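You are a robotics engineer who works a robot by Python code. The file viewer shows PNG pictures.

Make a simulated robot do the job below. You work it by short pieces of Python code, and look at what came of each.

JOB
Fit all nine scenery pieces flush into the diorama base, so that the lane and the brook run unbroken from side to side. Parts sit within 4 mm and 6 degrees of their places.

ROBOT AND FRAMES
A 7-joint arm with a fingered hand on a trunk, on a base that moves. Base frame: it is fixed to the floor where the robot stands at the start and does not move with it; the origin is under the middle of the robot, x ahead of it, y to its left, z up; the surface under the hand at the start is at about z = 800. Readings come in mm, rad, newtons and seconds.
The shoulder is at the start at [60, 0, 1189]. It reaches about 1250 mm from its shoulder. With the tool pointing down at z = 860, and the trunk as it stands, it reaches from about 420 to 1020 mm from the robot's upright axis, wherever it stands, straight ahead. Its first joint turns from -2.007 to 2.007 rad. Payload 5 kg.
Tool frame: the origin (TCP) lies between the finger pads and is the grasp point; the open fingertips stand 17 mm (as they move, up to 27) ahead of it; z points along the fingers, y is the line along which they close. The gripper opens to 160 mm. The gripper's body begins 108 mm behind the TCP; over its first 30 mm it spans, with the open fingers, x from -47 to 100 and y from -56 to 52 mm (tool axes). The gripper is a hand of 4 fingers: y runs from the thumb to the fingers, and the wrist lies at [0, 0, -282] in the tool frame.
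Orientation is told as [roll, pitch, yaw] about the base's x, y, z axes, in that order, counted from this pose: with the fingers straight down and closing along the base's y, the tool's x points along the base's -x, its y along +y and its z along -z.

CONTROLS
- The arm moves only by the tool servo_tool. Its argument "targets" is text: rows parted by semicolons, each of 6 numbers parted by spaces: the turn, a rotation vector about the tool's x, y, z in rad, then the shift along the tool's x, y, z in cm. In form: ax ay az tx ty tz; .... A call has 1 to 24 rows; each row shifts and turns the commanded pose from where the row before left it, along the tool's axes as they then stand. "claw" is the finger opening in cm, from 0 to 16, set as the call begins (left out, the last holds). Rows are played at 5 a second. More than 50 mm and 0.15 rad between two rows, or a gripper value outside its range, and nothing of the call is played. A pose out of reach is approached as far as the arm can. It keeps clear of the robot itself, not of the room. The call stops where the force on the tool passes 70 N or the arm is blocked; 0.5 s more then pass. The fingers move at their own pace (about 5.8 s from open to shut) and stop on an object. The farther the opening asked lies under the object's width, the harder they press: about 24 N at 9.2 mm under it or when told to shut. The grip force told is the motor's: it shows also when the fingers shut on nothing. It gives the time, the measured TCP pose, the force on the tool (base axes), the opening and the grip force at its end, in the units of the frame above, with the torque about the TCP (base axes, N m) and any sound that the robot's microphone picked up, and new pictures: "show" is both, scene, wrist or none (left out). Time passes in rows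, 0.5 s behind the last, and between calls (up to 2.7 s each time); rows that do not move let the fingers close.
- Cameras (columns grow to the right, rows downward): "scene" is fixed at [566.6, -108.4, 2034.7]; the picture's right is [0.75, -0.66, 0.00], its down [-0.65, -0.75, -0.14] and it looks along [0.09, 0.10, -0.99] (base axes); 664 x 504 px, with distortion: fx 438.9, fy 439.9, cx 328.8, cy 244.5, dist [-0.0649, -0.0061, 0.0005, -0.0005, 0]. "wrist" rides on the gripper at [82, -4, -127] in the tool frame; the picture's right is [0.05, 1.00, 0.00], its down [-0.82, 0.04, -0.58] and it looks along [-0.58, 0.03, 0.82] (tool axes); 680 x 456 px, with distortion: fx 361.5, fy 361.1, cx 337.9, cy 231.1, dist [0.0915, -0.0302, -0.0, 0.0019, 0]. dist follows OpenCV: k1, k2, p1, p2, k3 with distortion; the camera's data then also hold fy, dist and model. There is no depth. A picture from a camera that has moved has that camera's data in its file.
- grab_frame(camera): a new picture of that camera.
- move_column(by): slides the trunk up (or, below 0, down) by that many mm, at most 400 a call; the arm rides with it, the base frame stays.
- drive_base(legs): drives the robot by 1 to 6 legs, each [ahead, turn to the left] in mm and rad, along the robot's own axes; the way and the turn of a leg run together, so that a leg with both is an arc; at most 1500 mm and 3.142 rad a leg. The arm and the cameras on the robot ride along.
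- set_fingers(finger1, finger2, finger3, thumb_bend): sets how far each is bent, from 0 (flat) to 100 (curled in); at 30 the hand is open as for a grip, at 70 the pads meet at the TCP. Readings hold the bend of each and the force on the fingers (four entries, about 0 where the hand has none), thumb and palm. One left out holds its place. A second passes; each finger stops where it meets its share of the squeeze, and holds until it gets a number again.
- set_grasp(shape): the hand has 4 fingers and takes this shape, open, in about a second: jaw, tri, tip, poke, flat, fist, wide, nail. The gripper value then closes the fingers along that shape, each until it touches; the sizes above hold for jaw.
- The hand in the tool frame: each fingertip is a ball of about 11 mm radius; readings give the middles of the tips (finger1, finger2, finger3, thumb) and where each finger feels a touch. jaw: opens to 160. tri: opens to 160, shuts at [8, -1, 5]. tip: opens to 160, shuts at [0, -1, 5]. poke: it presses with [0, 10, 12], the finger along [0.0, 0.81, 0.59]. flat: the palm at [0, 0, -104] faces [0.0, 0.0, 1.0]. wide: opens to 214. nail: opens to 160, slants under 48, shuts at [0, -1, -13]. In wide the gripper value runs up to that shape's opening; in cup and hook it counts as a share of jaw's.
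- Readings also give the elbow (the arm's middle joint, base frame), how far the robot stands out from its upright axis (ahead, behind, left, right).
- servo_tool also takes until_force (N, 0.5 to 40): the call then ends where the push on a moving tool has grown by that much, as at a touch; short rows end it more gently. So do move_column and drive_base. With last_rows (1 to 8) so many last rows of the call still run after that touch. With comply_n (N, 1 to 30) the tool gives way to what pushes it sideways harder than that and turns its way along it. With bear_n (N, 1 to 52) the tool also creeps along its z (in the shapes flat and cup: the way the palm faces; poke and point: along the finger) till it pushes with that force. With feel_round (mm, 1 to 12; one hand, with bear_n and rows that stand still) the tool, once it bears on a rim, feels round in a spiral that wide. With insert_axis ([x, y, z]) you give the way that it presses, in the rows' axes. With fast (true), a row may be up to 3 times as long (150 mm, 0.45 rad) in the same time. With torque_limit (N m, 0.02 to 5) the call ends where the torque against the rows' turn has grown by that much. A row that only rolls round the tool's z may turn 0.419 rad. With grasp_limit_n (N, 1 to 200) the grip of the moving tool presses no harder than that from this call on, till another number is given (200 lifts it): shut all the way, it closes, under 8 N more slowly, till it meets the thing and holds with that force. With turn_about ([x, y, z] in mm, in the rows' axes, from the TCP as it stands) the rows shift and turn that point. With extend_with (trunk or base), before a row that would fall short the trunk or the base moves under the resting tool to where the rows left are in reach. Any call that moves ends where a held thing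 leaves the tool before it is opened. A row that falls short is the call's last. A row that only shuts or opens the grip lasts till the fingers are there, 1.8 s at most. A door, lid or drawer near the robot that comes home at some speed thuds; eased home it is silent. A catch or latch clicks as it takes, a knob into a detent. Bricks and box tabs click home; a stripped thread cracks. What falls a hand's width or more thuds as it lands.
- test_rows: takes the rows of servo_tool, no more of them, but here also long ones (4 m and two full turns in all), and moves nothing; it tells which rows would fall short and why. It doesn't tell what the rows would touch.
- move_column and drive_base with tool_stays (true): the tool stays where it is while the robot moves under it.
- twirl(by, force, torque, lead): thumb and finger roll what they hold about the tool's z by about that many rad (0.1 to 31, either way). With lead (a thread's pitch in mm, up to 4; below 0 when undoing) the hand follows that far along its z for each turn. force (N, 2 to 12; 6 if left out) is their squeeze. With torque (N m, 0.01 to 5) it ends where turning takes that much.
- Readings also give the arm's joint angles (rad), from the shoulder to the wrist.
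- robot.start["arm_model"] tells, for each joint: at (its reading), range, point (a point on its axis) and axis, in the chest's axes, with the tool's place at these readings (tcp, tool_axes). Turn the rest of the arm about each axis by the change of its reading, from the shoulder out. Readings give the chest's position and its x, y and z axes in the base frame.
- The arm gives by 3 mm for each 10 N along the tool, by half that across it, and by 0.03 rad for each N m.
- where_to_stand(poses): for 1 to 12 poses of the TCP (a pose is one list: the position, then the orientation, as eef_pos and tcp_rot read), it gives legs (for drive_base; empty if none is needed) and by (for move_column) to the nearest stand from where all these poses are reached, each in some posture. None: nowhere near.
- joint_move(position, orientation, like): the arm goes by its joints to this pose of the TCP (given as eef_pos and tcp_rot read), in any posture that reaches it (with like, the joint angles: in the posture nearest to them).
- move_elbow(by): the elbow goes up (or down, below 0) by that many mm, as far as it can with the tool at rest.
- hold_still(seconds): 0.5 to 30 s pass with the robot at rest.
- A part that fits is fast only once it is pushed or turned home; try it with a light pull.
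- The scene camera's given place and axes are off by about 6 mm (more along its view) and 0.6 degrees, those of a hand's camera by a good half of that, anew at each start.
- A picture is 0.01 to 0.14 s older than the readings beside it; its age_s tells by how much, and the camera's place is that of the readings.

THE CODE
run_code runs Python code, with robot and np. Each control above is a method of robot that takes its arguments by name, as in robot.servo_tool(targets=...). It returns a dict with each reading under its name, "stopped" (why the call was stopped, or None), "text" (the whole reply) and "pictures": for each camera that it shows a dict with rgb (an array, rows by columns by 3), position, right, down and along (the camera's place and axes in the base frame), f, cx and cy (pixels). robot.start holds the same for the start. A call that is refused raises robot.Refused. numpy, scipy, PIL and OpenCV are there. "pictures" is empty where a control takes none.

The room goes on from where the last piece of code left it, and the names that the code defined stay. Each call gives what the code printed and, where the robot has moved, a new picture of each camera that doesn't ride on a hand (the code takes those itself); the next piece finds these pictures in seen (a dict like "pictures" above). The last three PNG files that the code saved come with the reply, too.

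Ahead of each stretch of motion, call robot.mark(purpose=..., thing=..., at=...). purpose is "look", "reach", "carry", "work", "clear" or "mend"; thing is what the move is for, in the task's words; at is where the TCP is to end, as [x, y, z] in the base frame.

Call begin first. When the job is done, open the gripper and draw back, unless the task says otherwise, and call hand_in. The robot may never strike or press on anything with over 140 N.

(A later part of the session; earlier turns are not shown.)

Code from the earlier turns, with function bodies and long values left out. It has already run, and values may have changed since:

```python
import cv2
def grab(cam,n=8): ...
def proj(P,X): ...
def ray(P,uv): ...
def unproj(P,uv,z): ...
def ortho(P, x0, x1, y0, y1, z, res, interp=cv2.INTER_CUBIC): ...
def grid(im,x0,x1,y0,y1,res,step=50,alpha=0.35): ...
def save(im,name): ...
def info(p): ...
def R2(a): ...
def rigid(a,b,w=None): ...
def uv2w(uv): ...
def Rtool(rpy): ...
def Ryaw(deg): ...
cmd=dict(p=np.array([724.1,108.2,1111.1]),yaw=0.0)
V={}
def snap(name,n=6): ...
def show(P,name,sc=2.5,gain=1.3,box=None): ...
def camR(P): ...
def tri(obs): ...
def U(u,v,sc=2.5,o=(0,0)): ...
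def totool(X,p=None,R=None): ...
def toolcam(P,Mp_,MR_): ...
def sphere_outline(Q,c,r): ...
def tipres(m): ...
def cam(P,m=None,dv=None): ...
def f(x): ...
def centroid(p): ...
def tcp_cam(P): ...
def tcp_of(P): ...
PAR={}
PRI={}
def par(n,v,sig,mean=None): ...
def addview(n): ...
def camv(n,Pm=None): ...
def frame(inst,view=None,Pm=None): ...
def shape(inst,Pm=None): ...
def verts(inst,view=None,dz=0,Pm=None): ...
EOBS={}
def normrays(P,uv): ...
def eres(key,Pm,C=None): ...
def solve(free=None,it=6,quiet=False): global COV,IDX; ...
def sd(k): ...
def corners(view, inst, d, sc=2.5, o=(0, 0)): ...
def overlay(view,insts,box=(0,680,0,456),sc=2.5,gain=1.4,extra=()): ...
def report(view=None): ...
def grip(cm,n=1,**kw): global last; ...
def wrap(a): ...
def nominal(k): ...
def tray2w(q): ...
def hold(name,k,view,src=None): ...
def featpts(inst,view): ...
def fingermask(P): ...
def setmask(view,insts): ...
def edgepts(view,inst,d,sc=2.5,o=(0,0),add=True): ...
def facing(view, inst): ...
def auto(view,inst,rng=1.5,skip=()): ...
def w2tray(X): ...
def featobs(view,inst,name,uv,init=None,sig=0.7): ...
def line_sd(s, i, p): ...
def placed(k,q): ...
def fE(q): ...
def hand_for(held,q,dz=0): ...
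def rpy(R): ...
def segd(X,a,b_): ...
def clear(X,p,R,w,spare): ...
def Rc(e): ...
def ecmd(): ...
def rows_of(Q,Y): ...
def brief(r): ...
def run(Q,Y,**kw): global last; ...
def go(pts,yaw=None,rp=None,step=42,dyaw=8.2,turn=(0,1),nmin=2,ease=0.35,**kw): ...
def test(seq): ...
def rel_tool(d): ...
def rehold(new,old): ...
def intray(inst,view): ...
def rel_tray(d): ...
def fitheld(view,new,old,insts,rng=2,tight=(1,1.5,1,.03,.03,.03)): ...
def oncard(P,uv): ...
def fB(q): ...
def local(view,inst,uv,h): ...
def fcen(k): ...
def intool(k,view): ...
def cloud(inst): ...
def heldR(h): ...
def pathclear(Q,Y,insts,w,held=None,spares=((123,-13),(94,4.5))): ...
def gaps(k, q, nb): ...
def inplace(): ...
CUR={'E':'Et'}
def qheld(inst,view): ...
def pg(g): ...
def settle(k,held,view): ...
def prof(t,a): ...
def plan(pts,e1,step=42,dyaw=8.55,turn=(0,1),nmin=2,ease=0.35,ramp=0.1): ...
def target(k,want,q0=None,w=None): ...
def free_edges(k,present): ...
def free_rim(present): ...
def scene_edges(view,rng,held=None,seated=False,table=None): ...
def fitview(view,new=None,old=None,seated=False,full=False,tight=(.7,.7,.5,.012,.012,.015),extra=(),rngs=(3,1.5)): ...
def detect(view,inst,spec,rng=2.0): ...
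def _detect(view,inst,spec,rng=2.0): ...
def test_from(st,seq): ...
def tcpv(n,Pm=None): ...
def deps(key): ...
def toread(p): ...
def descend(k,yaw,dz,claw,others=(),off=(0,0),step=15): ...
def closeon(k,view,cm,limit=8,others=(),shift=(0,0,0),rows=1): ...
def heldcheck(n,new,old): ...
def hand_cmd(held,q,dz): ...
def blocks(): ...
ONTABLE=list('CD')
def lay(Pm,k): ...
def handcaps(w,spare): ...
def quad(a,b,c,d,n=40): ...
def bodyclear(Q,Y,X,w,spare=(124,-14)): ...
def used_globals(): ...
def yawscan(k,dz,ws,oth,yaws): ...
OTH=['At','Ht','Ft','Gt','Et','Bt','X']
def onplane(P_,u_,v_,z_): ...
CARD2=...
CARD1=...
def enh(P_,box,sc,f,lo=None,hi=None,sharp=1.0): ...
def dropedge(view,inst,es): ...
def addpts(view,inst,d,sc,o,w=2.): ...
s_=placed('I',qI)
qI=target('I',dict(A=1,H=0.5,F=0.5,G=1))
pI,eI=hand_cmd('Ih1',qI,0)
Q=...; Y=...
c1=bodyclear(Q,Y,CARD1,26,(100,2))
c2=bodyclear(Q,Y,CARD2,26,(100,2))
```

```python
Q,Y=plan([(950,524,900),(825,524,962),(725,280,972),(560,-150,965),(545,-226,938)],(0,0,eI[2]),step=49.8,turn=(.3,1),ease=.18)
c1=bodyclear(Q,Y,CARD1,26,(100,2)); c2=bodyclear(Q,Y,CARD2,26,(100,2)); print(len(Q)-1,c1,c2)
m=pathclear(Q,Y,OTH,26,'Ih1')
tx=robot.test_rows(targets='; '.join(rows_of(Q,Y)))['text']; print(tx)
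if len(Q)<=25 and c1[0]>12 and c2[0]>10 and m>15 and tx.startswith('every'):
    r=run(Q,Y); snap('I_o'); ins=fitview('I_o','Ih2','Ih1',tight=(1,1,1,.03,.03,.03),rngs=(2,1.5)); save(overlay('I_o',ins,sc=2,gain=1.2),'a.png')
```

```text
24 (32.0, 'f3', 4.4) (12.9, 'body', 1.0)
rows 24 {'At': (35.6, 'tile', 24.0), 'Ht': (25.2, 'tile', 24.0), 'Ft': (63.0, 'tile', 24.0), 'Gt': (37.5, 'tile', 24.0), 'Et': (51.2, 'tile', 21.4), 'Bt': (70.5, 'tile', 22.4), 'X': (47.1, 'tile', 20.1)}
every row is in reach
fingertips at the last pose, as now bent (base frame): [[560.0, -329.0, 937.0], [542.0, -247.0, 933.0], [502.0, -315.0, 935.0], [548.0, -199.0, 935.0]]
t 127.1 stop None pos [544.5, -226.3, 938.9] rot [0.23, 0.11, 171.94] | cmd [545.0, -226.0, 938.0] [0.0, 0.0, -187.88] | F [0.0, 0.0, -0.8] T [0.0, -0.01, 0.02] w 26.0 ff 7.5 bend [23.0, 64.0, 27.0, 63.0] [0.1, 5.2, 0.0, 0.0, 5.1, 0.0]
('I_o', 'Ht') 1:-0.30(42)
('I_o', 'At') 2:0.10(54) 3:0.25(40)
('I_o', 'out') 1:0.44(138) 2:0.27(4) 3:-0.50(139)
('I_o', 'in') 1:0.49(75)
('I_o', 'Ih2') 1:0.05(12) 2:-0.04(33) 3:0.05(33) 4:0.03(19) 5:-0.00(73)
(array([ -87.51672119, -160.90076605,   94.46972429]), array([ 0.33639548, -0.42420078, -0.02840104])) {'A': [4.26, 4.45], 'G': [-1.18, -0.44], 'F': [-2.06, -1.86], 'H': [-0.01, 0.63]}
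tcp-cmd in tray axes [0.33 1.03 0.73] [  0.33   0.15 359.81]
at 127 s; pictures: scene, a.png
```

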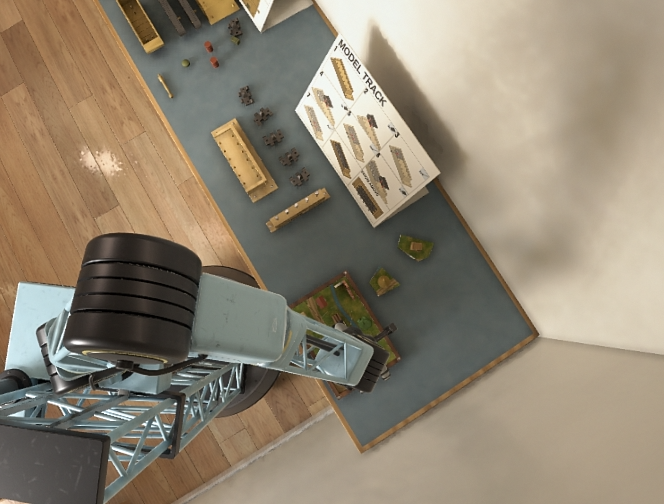

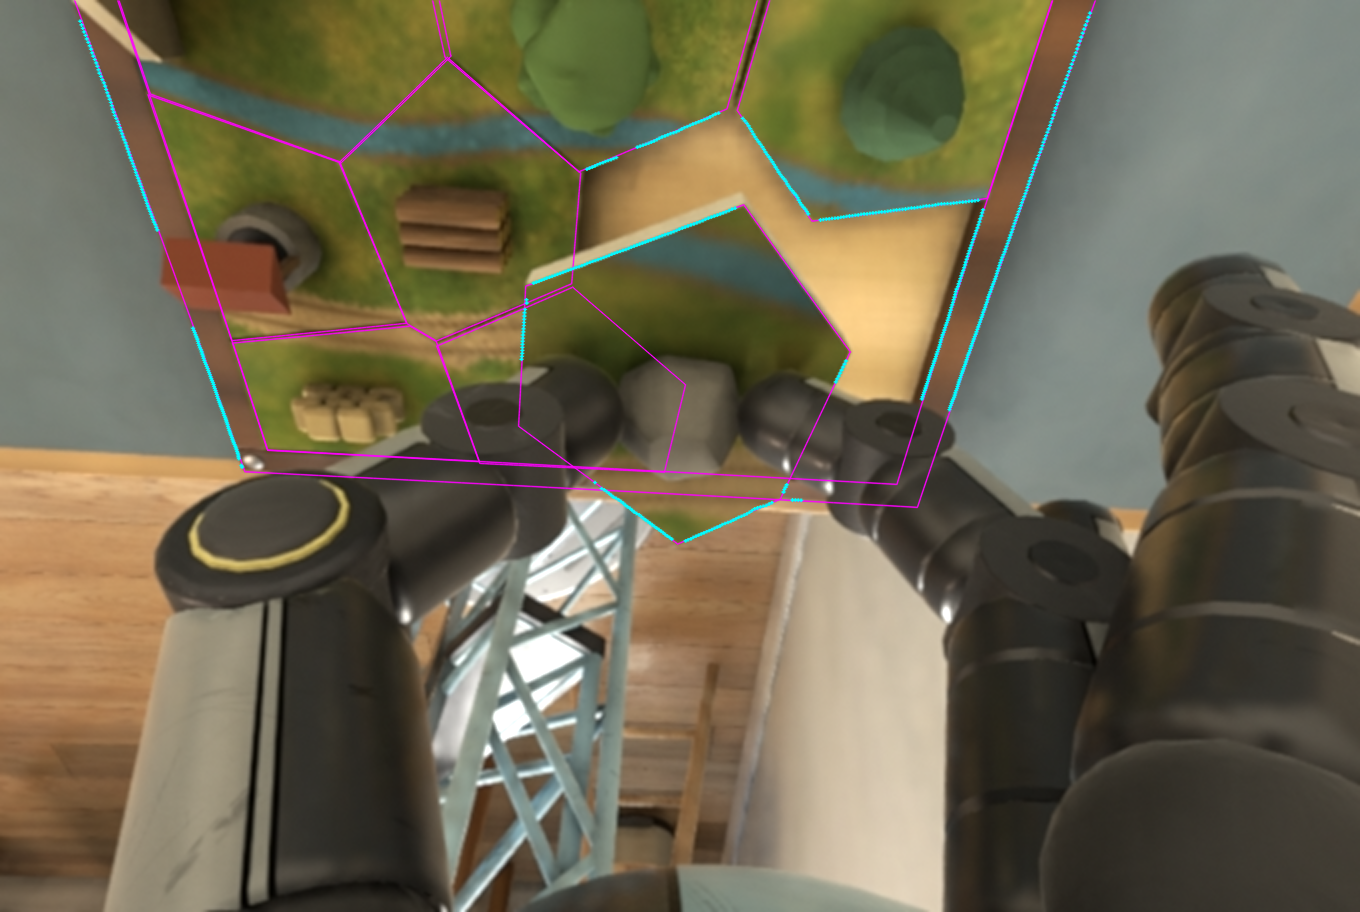

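```python
solve(it=2)
qI=target('I',dict(A=1,H=0.5,F=0.5,G=1)); qIh=qI+[-2.2,-2.3,0]
pH,eH=hand_cmd('Ih2',qIh,14.5); eH[2]-=360; eH[:2]*=.5; print(pH,eH)
Q,Y=plan([(pH[0],pH[1],915),(pH[0],pH[1],885),pH],eH,step=17,ease=.42,turn=(0,.6))
if pathclear(Q,Y,OTH,26,'Ih2',spares=((100,2),(94,4.5)))>3:
    r=run(Q,Y); snap('I_p',8); ins=fitview('I_p','Ih3','Ih2',rngs=(2,1.5)); save(overlay('I_p',ins,(140,560,0,340),3,1.3),'a.png')
```

```text
cost 670.0 mount [ 3.5658 -1.3789 -4.588   0.0062 -0.0046  0.0021] zt [809.8] th [8.4] zb [823.7]
I target [ -86.8  -163.86] 0.39 {'A': [1.95, 1.83], 'G': [1.49, 1.77], 'F': [0.81, 0.83], 'H': [0.11, 0.55]}
[ 543.31849583 -230.36163005  858.90522181] [   0.34298511   -0.12383465 -187.70995577]
rows 8 {'At': (15.6, 'f1', 8.0), 'Ht': (14.0, 'tile', 3.1), 'Ft': (22.6, 'tile', 4.3), 'Gt': (22.5, 'tile', 3.4), 'Et': (72.7, 'th', 8.0), 'Bt': (77.3, 'tile', 0.0), 'X': (67.7, 'tile', 1.2)}
t 128.9 stop None pos [543.3, -228.9, 859.4] rot [0.29, 0.0, 171.94] | cmd [543.3, -230.4, 858.9] [0.34, -0.12, -187.71] | F [0.5, -0.1, 0.6] T [-0.02, -0.01, -0.03] w 26.0 ff 6.7 bend [23.0, 64.0, 27.0, 63.0] [0.1, 5.2, 0.1, 0.1, 5.1, 0.0]
('I_p', 'Gt') 2:0.02(20)
('I_p', 'Ht') 1:-0.09(42)
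('I_p', 'At') 2:0.06(77) 3:0.08(50)
('I_p', 'out') 1:0.06(164) 2:-0.55(48) 3:-0.12(78)
('I_p', 'in') 1:0.10(70) 2:-1.03(81)
('I_p', 'Ih3') 1:-0.09(12) 2:0.02(33) 3:-0.00(34) 4:-0.07(22) 5:0.01(73)
(array([ -88.83899281, -165.38138207,   15.81247174]), array([ 0.16608399, -0.59811093,  0.13042123])) {'A': [2.09, 2.17], 'G': [0.77, 1.29], 'F': [2.45, 2.64], 'H': [2.5, 3.16]}
tcp-cmd in tray axes [0.09 0.96 0.9 ] [  0.     0.15 359.63]
at 129 s; pictures: scene, a.png
```

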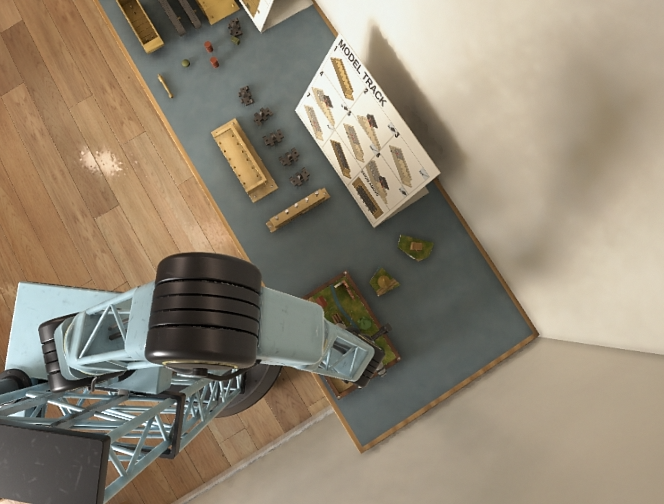

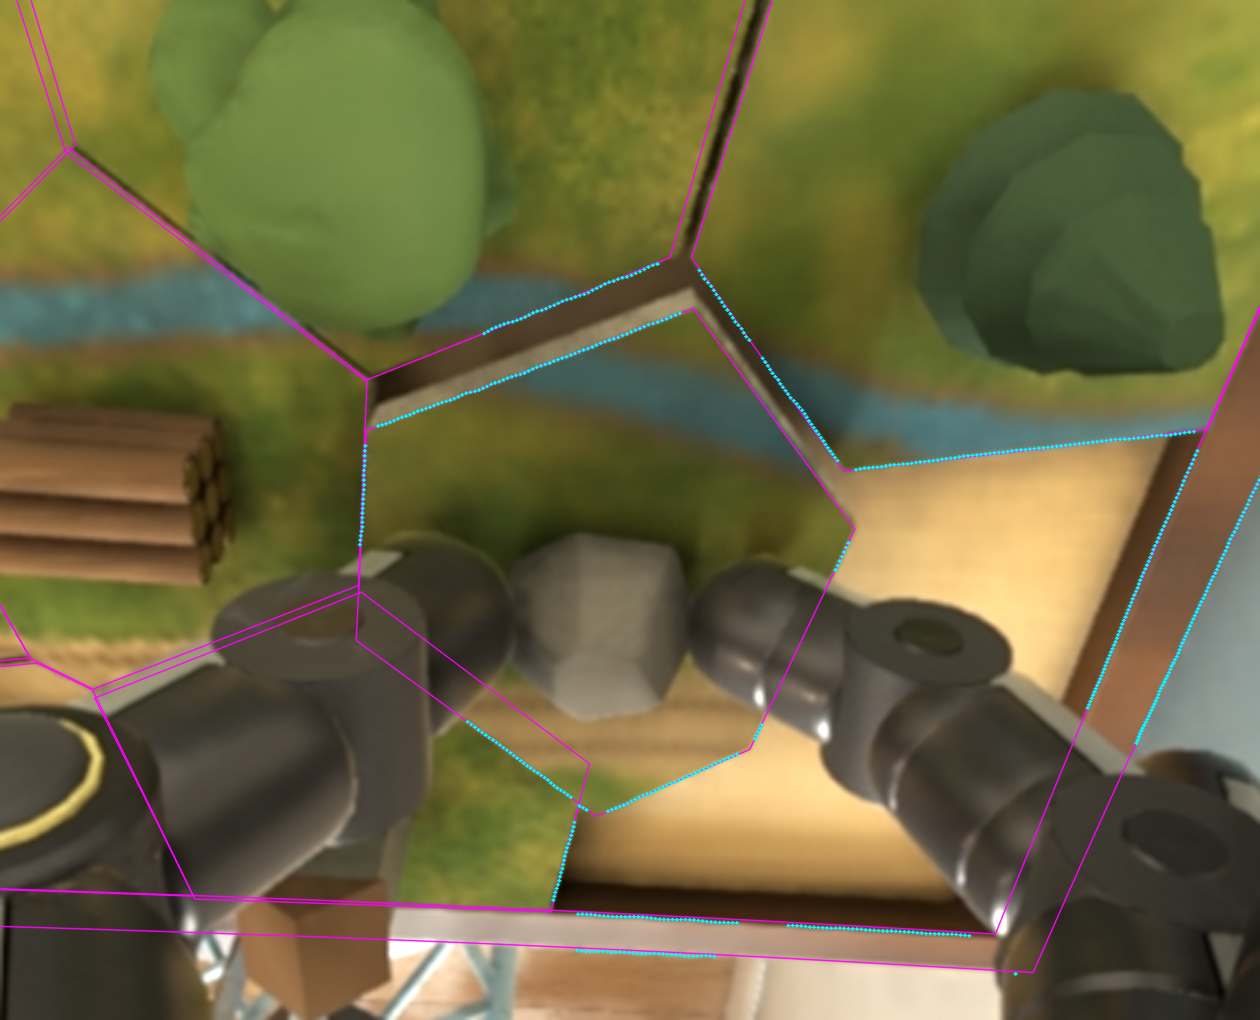

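```python
r=go([rel_tray([0.2,-0.2,-10]),rel_tray([0.2,-0.2,-13.5]),rel_tray([1.6,1.8,-14]),rel_tray([2.1,2.4,-15.3])],rp=(0.3,0.1),step=3.5,ease=0.2,until_force=6)
snap('I_s',8); ins=fitview('I_s','Ih4','Ih3',seated=True,rngs=(2,1.5))
save(overlay('I_s',ins,(140,560,0,340),3,1.3),'a.png'); show(V['I_s'],'b.png',3,1.3,(140,560,0,340))
```

```text
t 130.7 stop None pos [546.0, -227.7, 844.5] rot [0.29, 0.11, 171.94] | cmd [545.8, -228.3, 843.6] [0.3, 0.1, -187.71] | F [0.6, 0.2, -0.5] T [0.0, 0.03, 0.02] w 26.0 ff 6.4 bend [23.0, 64.0, 27.0, 63.0] [0.0, 5.4, 0.0, 0.0, 5.0, 0.0]
('I_s', 'Gt') 2:0.16(28)
('I_s', 'At') 2:0.04(84)
('I_s', 'out') 1:0.90(10) 2:-0.49(25) 3:0.12(69)
('I_s', 'in') 1:-0.65(50) 2:-0.63(51)
('I_s', 'Ih4') 1:0.00(11) 2:-0.01(33)
(array([ -87.37280399, -163.32319853,   -0.10754737]), array([ 0.38825572, -0.39312447,  0.38004353])) {'A': [2.73, 2.62], 'G': [0.7, 0.98], 'F': [0.32, 0.35], 'H': [0.4, 0.84]}
tcp-cmd in tray axes [-0.27  0.73  0.15] [ -0.14  -0.07 359.72]
at 131 s; pictures: scene, a.png, b.png
```

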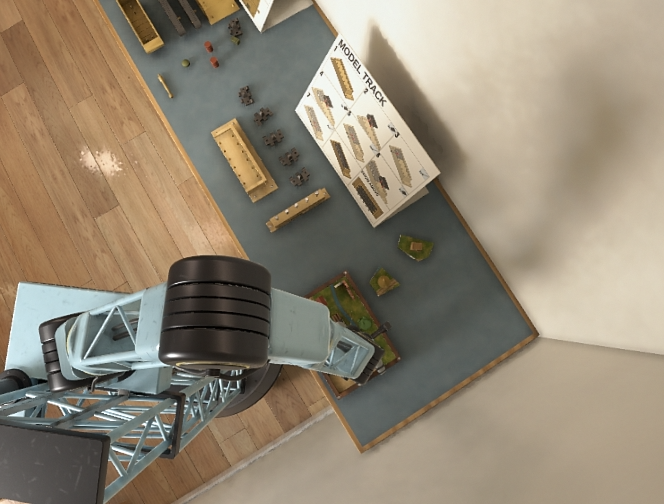

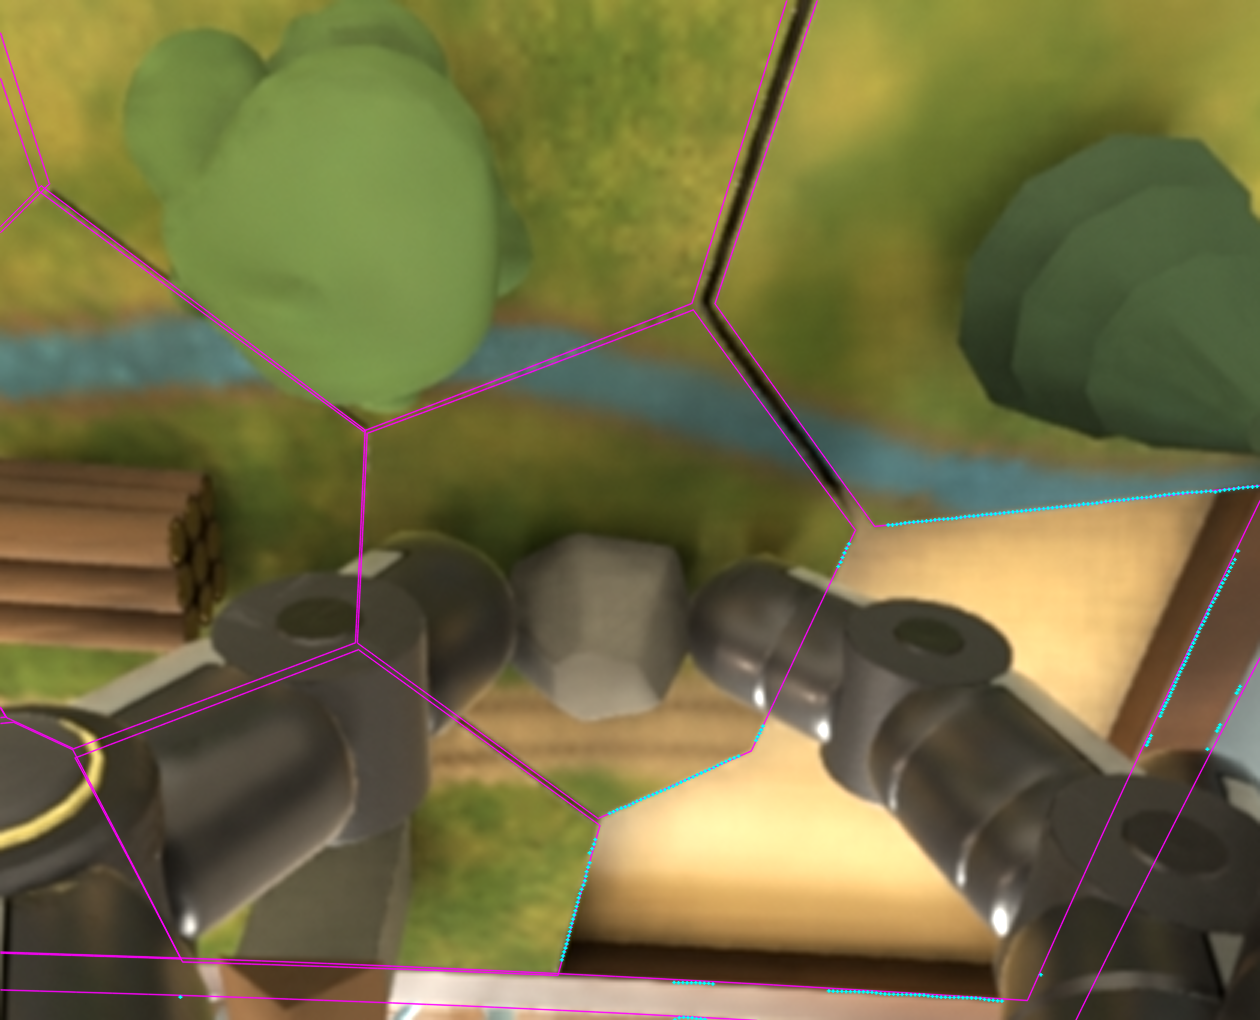

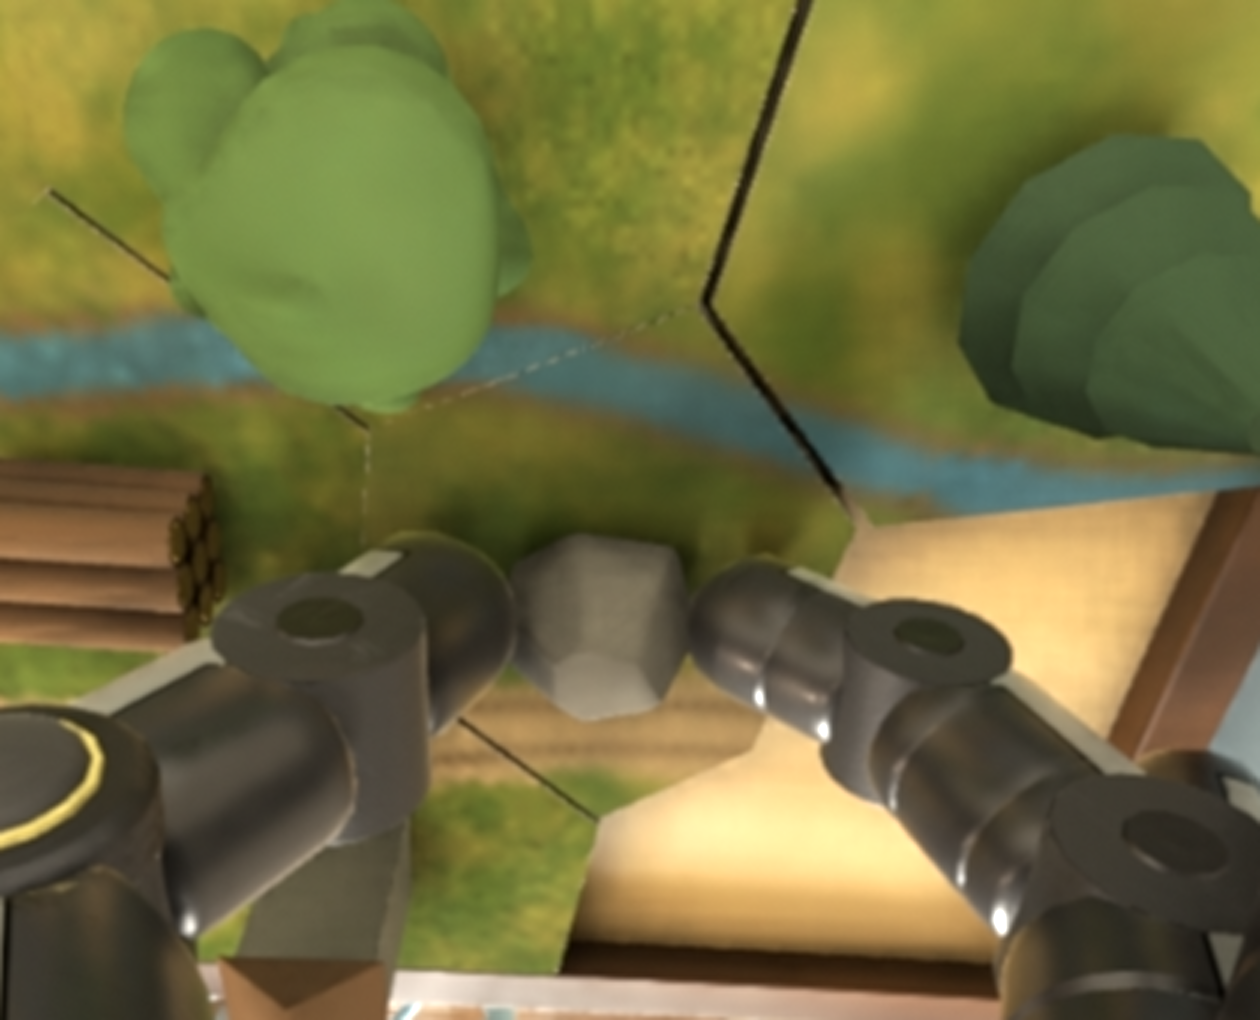

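```python
robot.mark(purpose='clear',thing='scenery piece with the rock',at=[546,-228,940])
p=rel_tray([0,0,-0.6]); r=run(np.array([cmd['p'],p,p,p]),np.array([ecmd()]*4),claw=4.2)
snap('I_r',8); settle('I','Ih4','I_s'); PAR['p:It'][:]=qheld('Ih4','I_s'); print(PRI['p:It']); ins=fitview('I_r',rngs=(2,1.5),extra=['p:It'])
print(PAR['p:It'],pg(gaps('I',PAR['p:It'],inplace())))
save(overlay('I_r',ins,(140,560,0,340),3,1.3),'a.png'); show(V['I_r'],'b.png',2,1.2)
print(CUR,ONTABLE,fcen('C'),fcen('D')); print(info(shape('C')),info(shape('D')))
qC=target('C',dict(A=0,right=0)); print(placed('C',qC).round(1)); qD=target('D',dict(front=0,right=0)); print(placed('D',qD).round(1), pg(gaps('D',qD,dict(inplace(),C=qC))))
```

```text
t 132.5 stop None pos [545.9, -227.6, 844.1] rot [0.29, 0.11, 171.94] | cmd [545.8, -228.3, 843.0] [0.3, 0.1, -187.71] | F [-0.5, -0.7, 0.3] T [0.02, 0.01, 0.0] w 42.1 ff 0.1 bend [2.0, 59.0, 2.0, 59.0] [0.0, 0.1, 0.0, 0.0, 0.0, 0.0]
(array([ -87.37280399, -163.32319853,    0.00663301]), array([3.  , 3.  , 0.05]))
('I_r', 'Gt') 2:-0.06(27)
('I_r', 'At') 2:0.01(83)
('I_r', 'It') 1:-0.00(15) 2:-0.00(33)
('I_r', 'out') 1:0.02(169) 2:-0.49(20) 3:0.04(71)
('I_r', 'in') 1:0.21(73) 2:-1.02(59)
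tcp-cmd in tray axes [0.26 1.63 1.12] [ -0.     0.02 359.69]
[ -86.92375644 -163.54435895    0.00442677] {'A': [2.2, 2.19], 'G': [1.11, 1.52], 'F': [0.46, 0.58], 'H': [0.04, 0.59]}
{'E': 'Et', 'B': 'Bt', 'F': 'Ft', 'G': 'Gt', 'H': 'Ht', 'A': 'At', 'I': 'It'} ['C', 'D'] [ 724.09027075 -160.52154843] [ 858.16137098 -148.37217147]
v0<80> 78.1 v1<70> 68.7 v2<99> 45.2 v3<112> 56.2 v0<90> 96.5 v1<82> 43.2 v2<133> 31.1 v3<125> 69.0 v4<110> 36.5
C target [ -99.53 -232.63] 1.11 {'right': [-0.01, 0.01], 'I': [2.44, 2.34], 'A': [0.01, -0.01]}
[[ -62.2 -260.1]
 [-140.4 -260. ]
 [-116.6 -195.6]
 [ -72.3 -204.8]]
D target [-153.78 -211.87] -0.83 {'front': [-0.0, 0.0], 'G': [2.24, 2.58], 'I': [2.96, 2.93], 'right': [0.0, -0.0]}
[[-179.7 -260. ]
 [-179.7 -163.5]
 [-136.9 -169.7]
 [-119.3 -195.3]
 [-143.2 -260. ]] {'front': [-0.0, 0.0], 'G': [2.24, 2.58], 'I': [2.96, 2.93], 'C': [2.63, 2.66], 'right': [0.0, -0.0]}
at 133 s; pictures: scene, a.png, b.png
```

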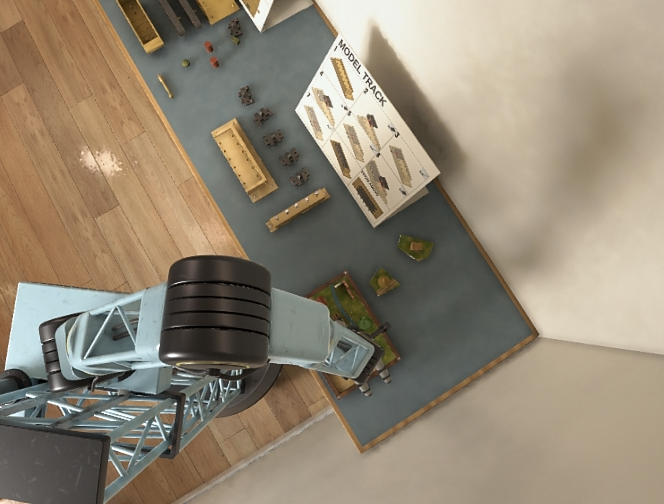

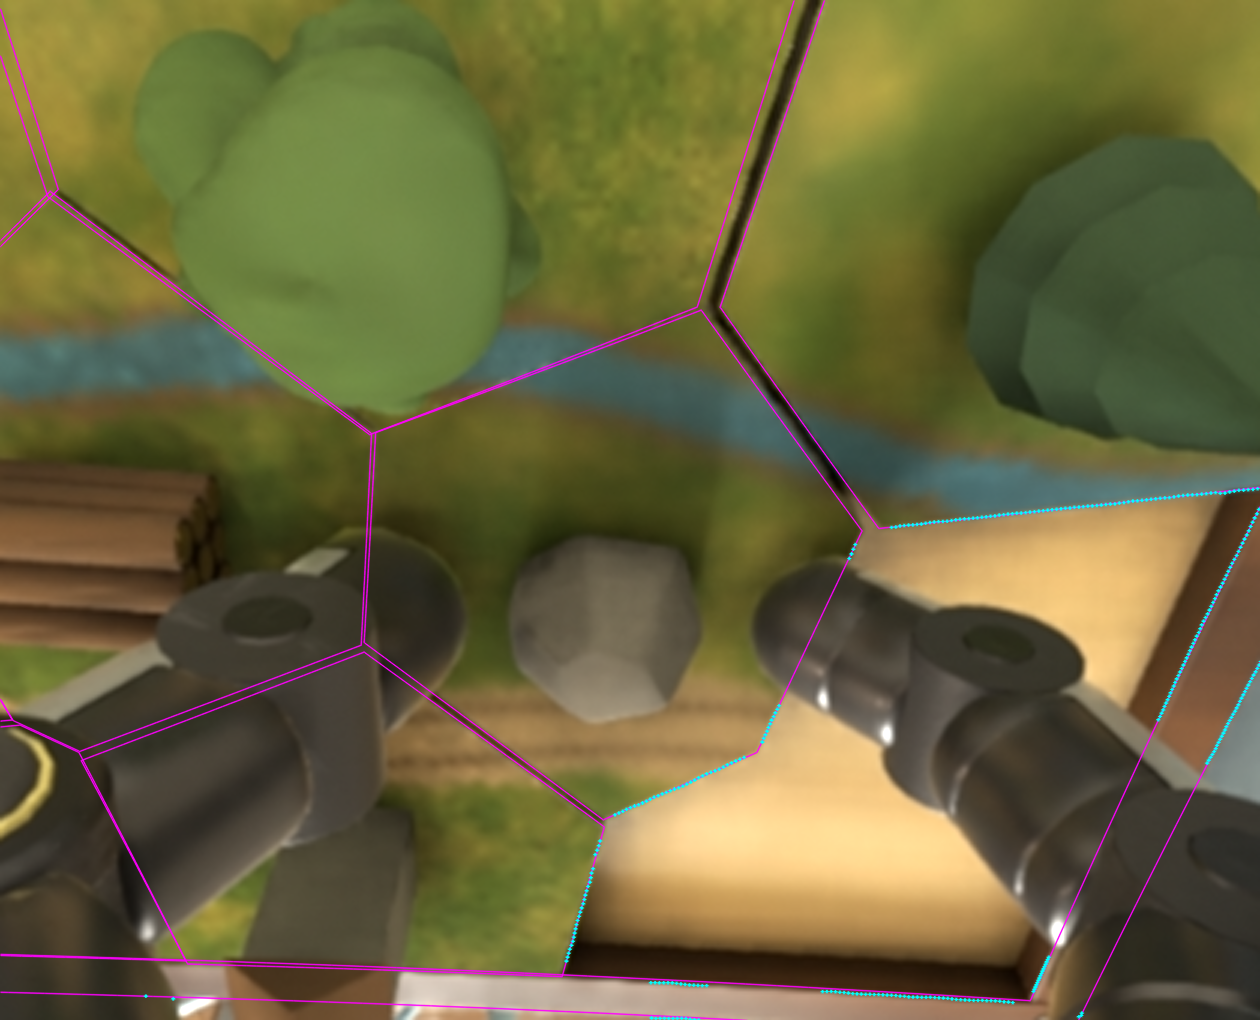

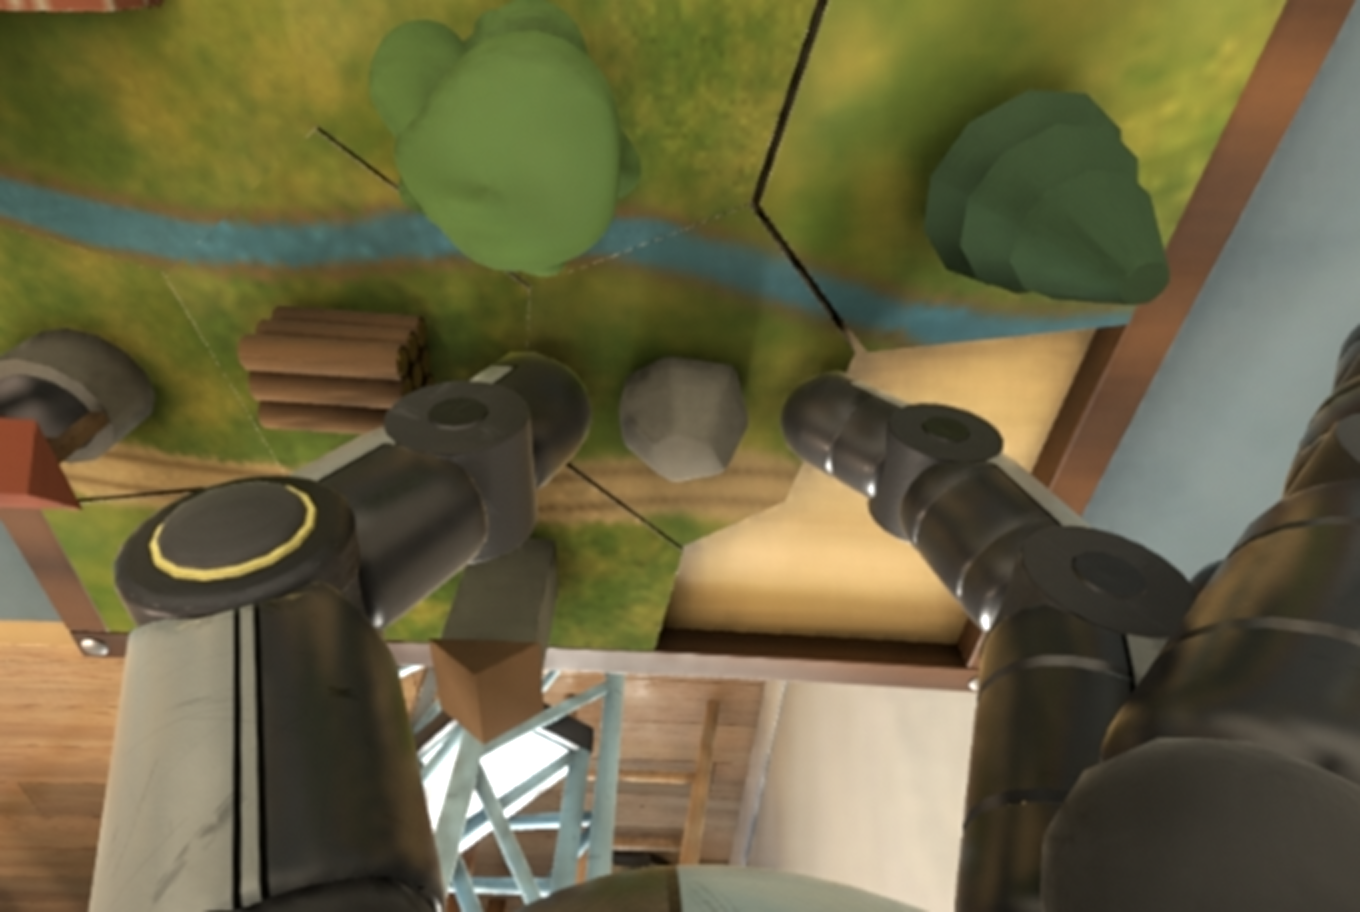

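```python
def crop_at(view,X,half,sc,gain=1.3):
    uv=proj(camv(view),np.array([X]))[0]; u0,v0=int(uv[0])-half,int(uv[1])-half
    if u0<0 or v0<0 or u0+2*half>680 or v0+2*half>456: return None
    im=cv2.resize(V[view]['rgb'][v0:v0+2*half,u0:u0+2*half].astype(np.float32),None,fx=sc,fy=sc,interpolation=cv2.INTER_CUBIC)*gain
    im=np.clip(im,0,255).astype(np.uint8); cv2.putText(im,'%s %d,%d'%(view,u0,v0),(4,16),0,.55,(255,255,0),1); return im
def sheet(X,f,half=36,sc=5,maxd=420,cols=4):
    ims=[]
    for v_ in V:
        if 'v:'+v_ not in PAR: continue
        C_=camv(v_); d_=X-C_['position']
        if np.linalg.norm(d_)<maxd and d_@C_['along']>.6*np.linalg.norm(d_):
            im=crop_at(v_,X,half,sc)
            if im is not None: ims.append((np.linalg.norm(d_),im))
    ims=[m_[1] for m_ in sorted(ims,key=lambda m_:m_[0])][:12]
    while len(ims)%cols: ims.append(ims[0]*0)
    save(np.vstack([np.hstack(ims[i_:i_+cols]) for i_ in range(0,len(ims),cols)]),f)
sheet(np.r_[fcen('C'),828],'a.png'); sheet(np.r_[fcen('D'),825],'b.png',half=30,sc=6,maxd=480)
cW=np.r_[fcen('C'),PAR['zt'][0]]; tt=np.linspace(0,2*np.pi,40,endpoint=False)
ring=lambda r_,h_:cW+np.c_[r_*np.cos(tt),r_*np.sin(tt),np.full(40,h_)]
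save(overlay('A_r',['C'],(310,440,330,456),9,1.2,extra=[ring(14,0),ring(15,24),ring(.5,44)]),'c.png')
```

```text
at 133 s; pictures: a.png, b.png, c.png
```

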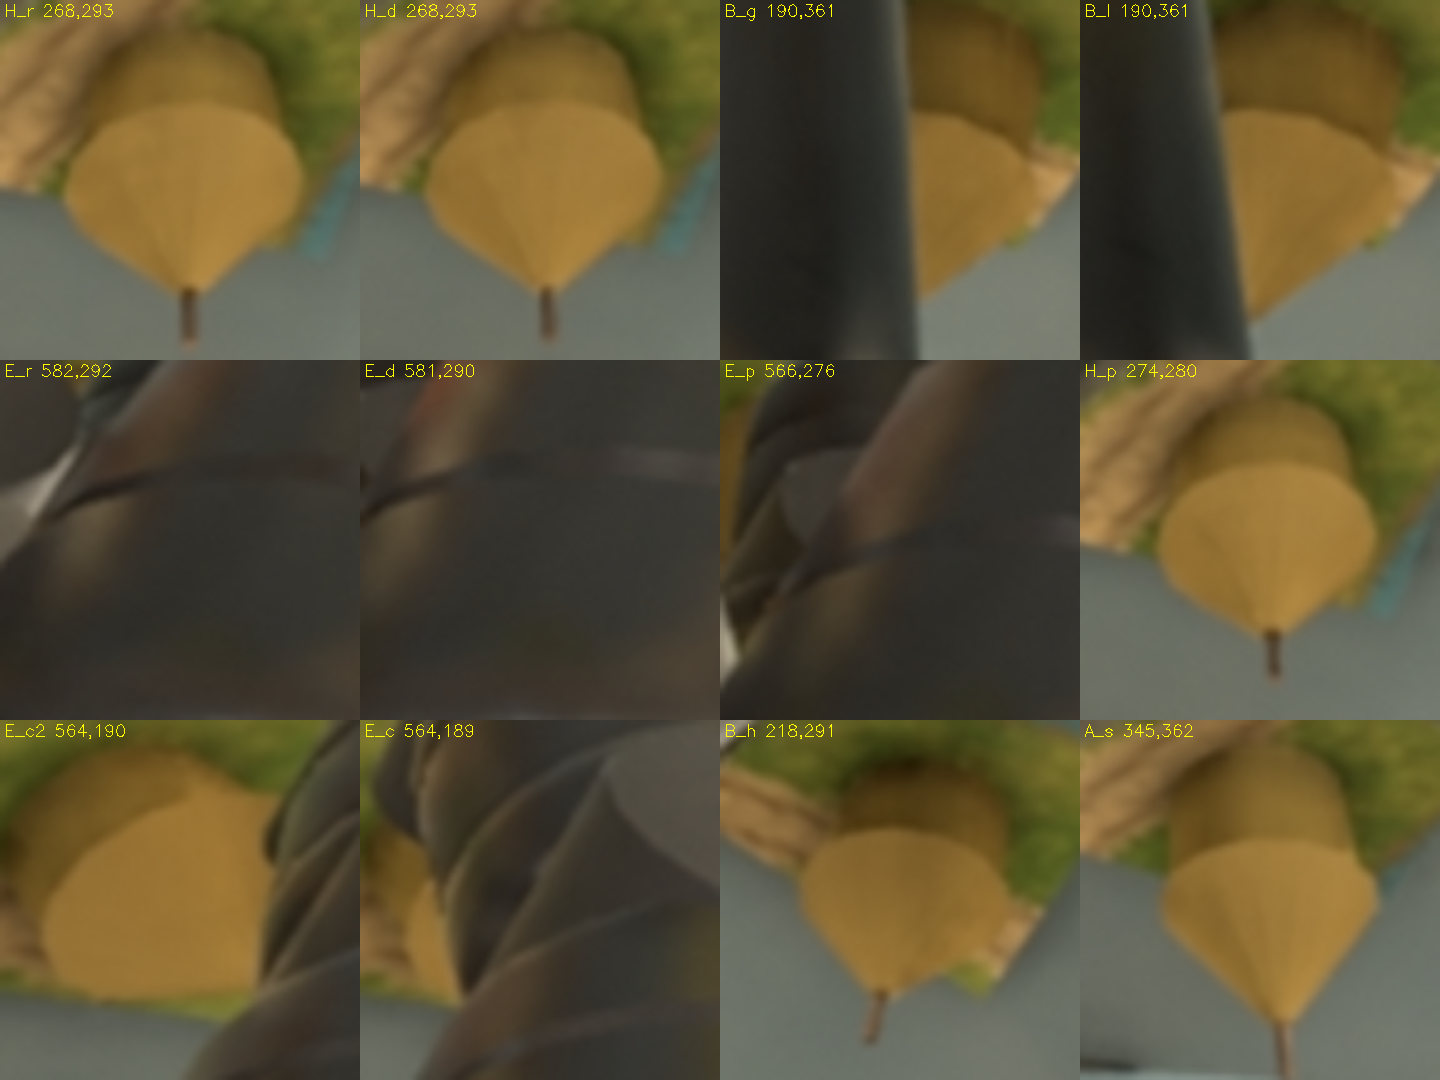

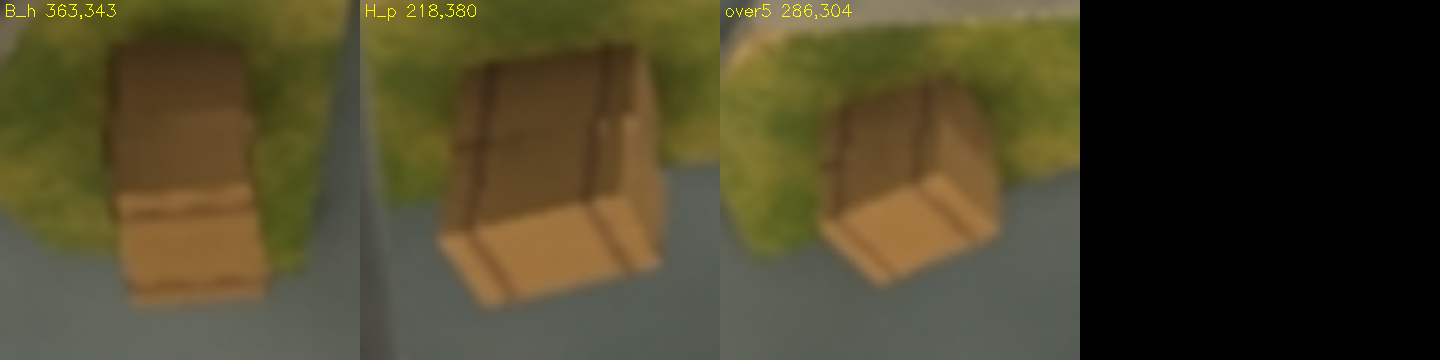

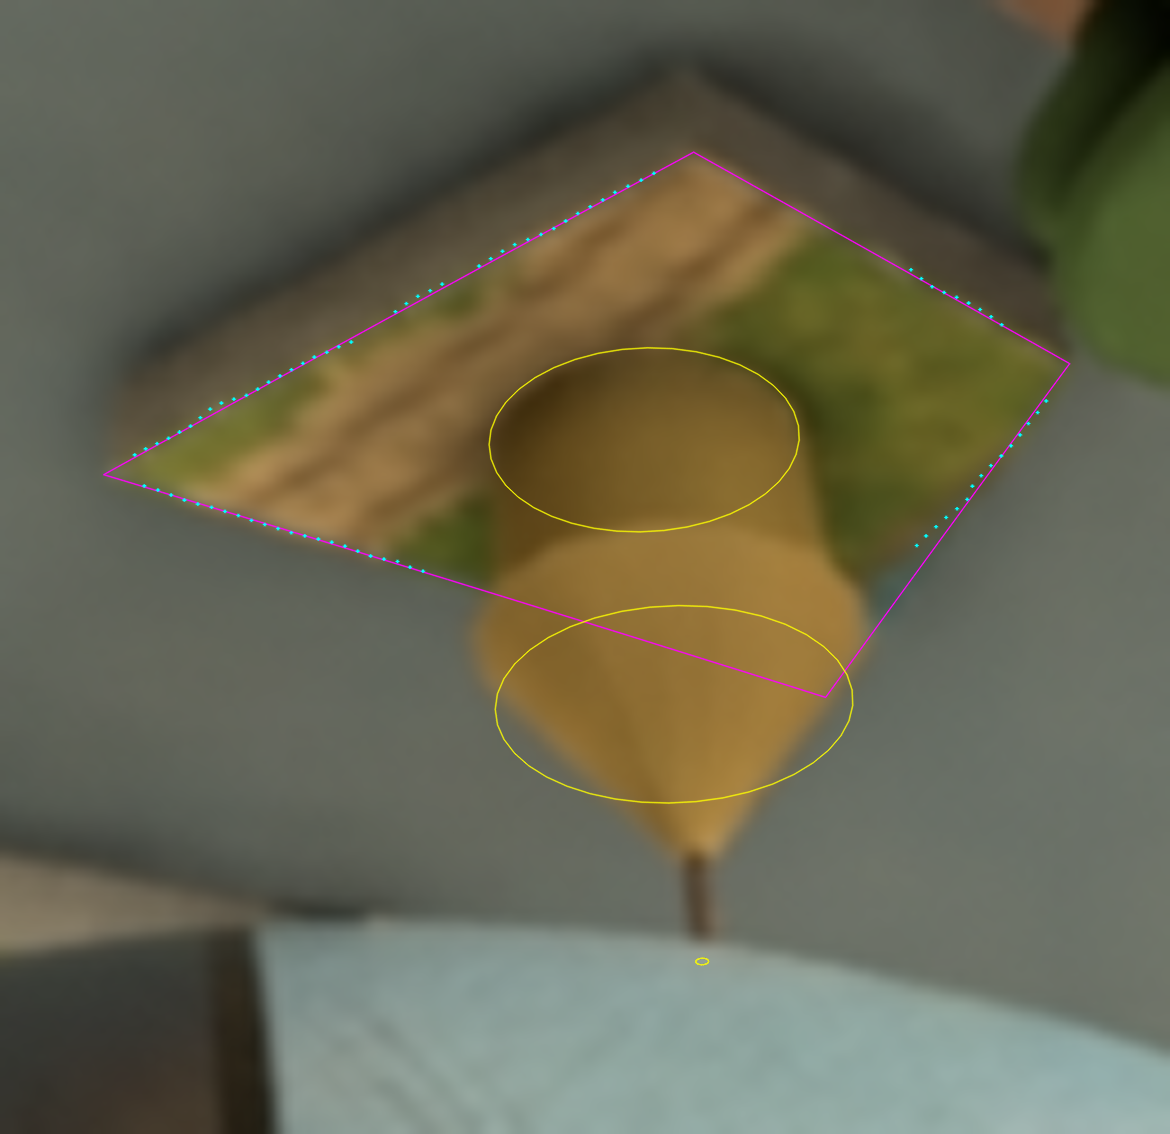

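```python
OTH=['At','Ht','Ft','Gt','Et','Bt','X','It']
cC=toread([*fcen('C'),PAR['zt'][0]+19.5])
Q,Y=plan([(546,-228,905),(548,-227,955),(690,-174,960),(cC[0]-2,cC[1],905)],(0,0,-50),step=30,turn=(.22,1),ease=.15,ramp=.12)
m=pathclear(Q,Y,OTH+['C','D'],46,spares=((123,-13),)); c1=bodyclear(Q,Y,CARD1,50); print(c1); print(np.c_[Q,Y[:,2]].round(0))
Q3=np.linspace(Q[-1],cC,5); Y3=np.array([Y[-1]]*5); pathclear(Q3,Y3,OTH+['D'],50); print(bodyclear(Q3,Y3,CARD1,50))
tx=robot.test_rows(targets='; '.join(rows_of(Q,Y)[:24]))['text']; print(tx)
```

```text
rows 24 {'At': (21.6, 'f2', 0.0), 'Ht': (25.9, 'th', 3.6), 'Ft': (6.3, 'th', 0.0), 'Gt': (33.2, 'th', 0.0), 'Et': (56.1, 'th', 0.0), 'Bt': (74.8, 'th', 0.0), 'X': (73.9, 'th', 20.4), 'It': (6.2, 'th', 0.0), 'C': (44.2, 'f2', 24.0), 'D': (69.2, 'f3', 22.7)}
(57.0, 'f1', 23.0)
[[ 546. -228.  843. -188.]
 [ 546. -228.  845. -188.]
 [ 546. -228.  851. -188.]
 [ 546. -228.  862. -188.]
 [ 546. -228.  876. -188.]
 [ 546. -228.  891. -188.]
 [ 546. -228.  905. -187.]
 [ 547. -228.  920. -182.]
 [ 548. -227.  935. -174.]
 [ 557. -224.  945. -166.]
 [ 570. -219.  951. -158.]
 [ 584. -214.  954. -149.]
 [ 598. -209.  956. -141.]
 [ 611. -203.  957. -133.]
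 [ 625. -198.  958. -124.]
 [ 639. -193.  957. -116.]
 [ 653. -188.  955. -107.]
 [ 666. -183.  951.  -99.]
 [ 679. -178.  946.  -91.]
 [ 691. -173.  939.  -82.]
 [ 703. -169.  930.  -74.]
 [ 712. -165.  920.  -66.]
 [ 718. -163.  912.  -57.]
 [ 721. -162.  907.  -52.]
 [ 722. -161.  905.  -50.]]
rows 4 {'At': (98.1, 'th', 4.0), 'Ht': (32.7, 'th', 4.0), 'Ft': (99.4, 'th', 4.0), 'Gt': (158.0, 'th', 4.0), 'Et': (128.2, 'th', 4.0), 'Bt': (183.0, 'th', 4.0), 'X': (58.2, 'th', 4.0), 'It': (109.8, 'th', 4.0), 'D': (20.0, 'f3', 4.0)}
(25.8, 'f1', 4.0)
every row is in reach
fingertips at the last pose, as now bent (base frame): [[798.0, -58.0, 920.0], [746.0, -140.0, 900.0], [836.0, -104.0, 921.0], [695.0, -182.0, 902.0]]
at 133 s; pictures: scene
```

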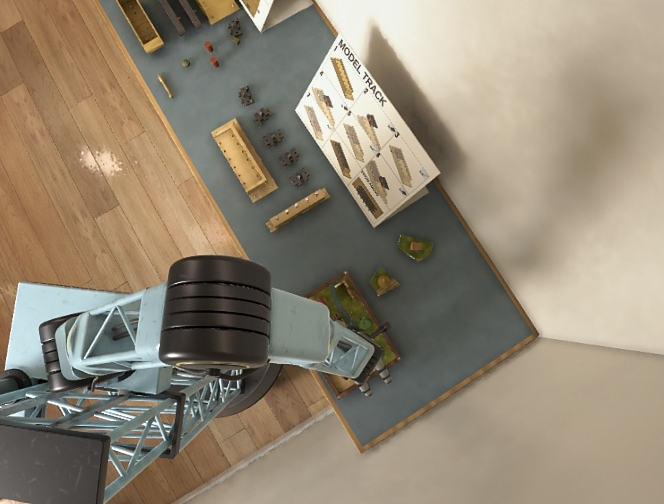

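```python
robot.mark(purpose='reach',thing='scenery piece with the haystack',at=[724,-160,830])
r=run(Q,Y)
snap('C_h',8); addview('C_h'); setmask('C_h',OTH+['C','D'])
for g_ in (3,2,1.5): auto('C_h','C',g_); solve(['v:C_h'],quiet=True)
report(['C_h']); print(intool('C','C_h')); save(overlay('C_h',OTH+['C','D','out'],sc=2,gain=1.2),'a.png'); save(overlay('C_h',['C'],(250,450,30,230),5,1.2),'b.png')
```

```text
t 137.8 stop None pos [721.3, -160.9, 904.7] rot [-0.23, -0.23, -50.36] | cmd [722.0, -161.2, 905.0] [0.0, 0.0, -50.0] | F [-0.7, 0.4, 0.4] T [0.02, 0.03, 0.01] w 42.3 ff 0.1 bend [2.0, 59.0, 2.0, 59.0] [0.0, 0.0, 0.0, 0.0, 0.0, 0.0]
('C_h', 'C') 0:0.03(68) 1:0.02(61) 2:0.35(45) 3:0.06(49)
[-1.58  3.03 95.43]
at 138 s; pictures: scene, a.png, b.png
```

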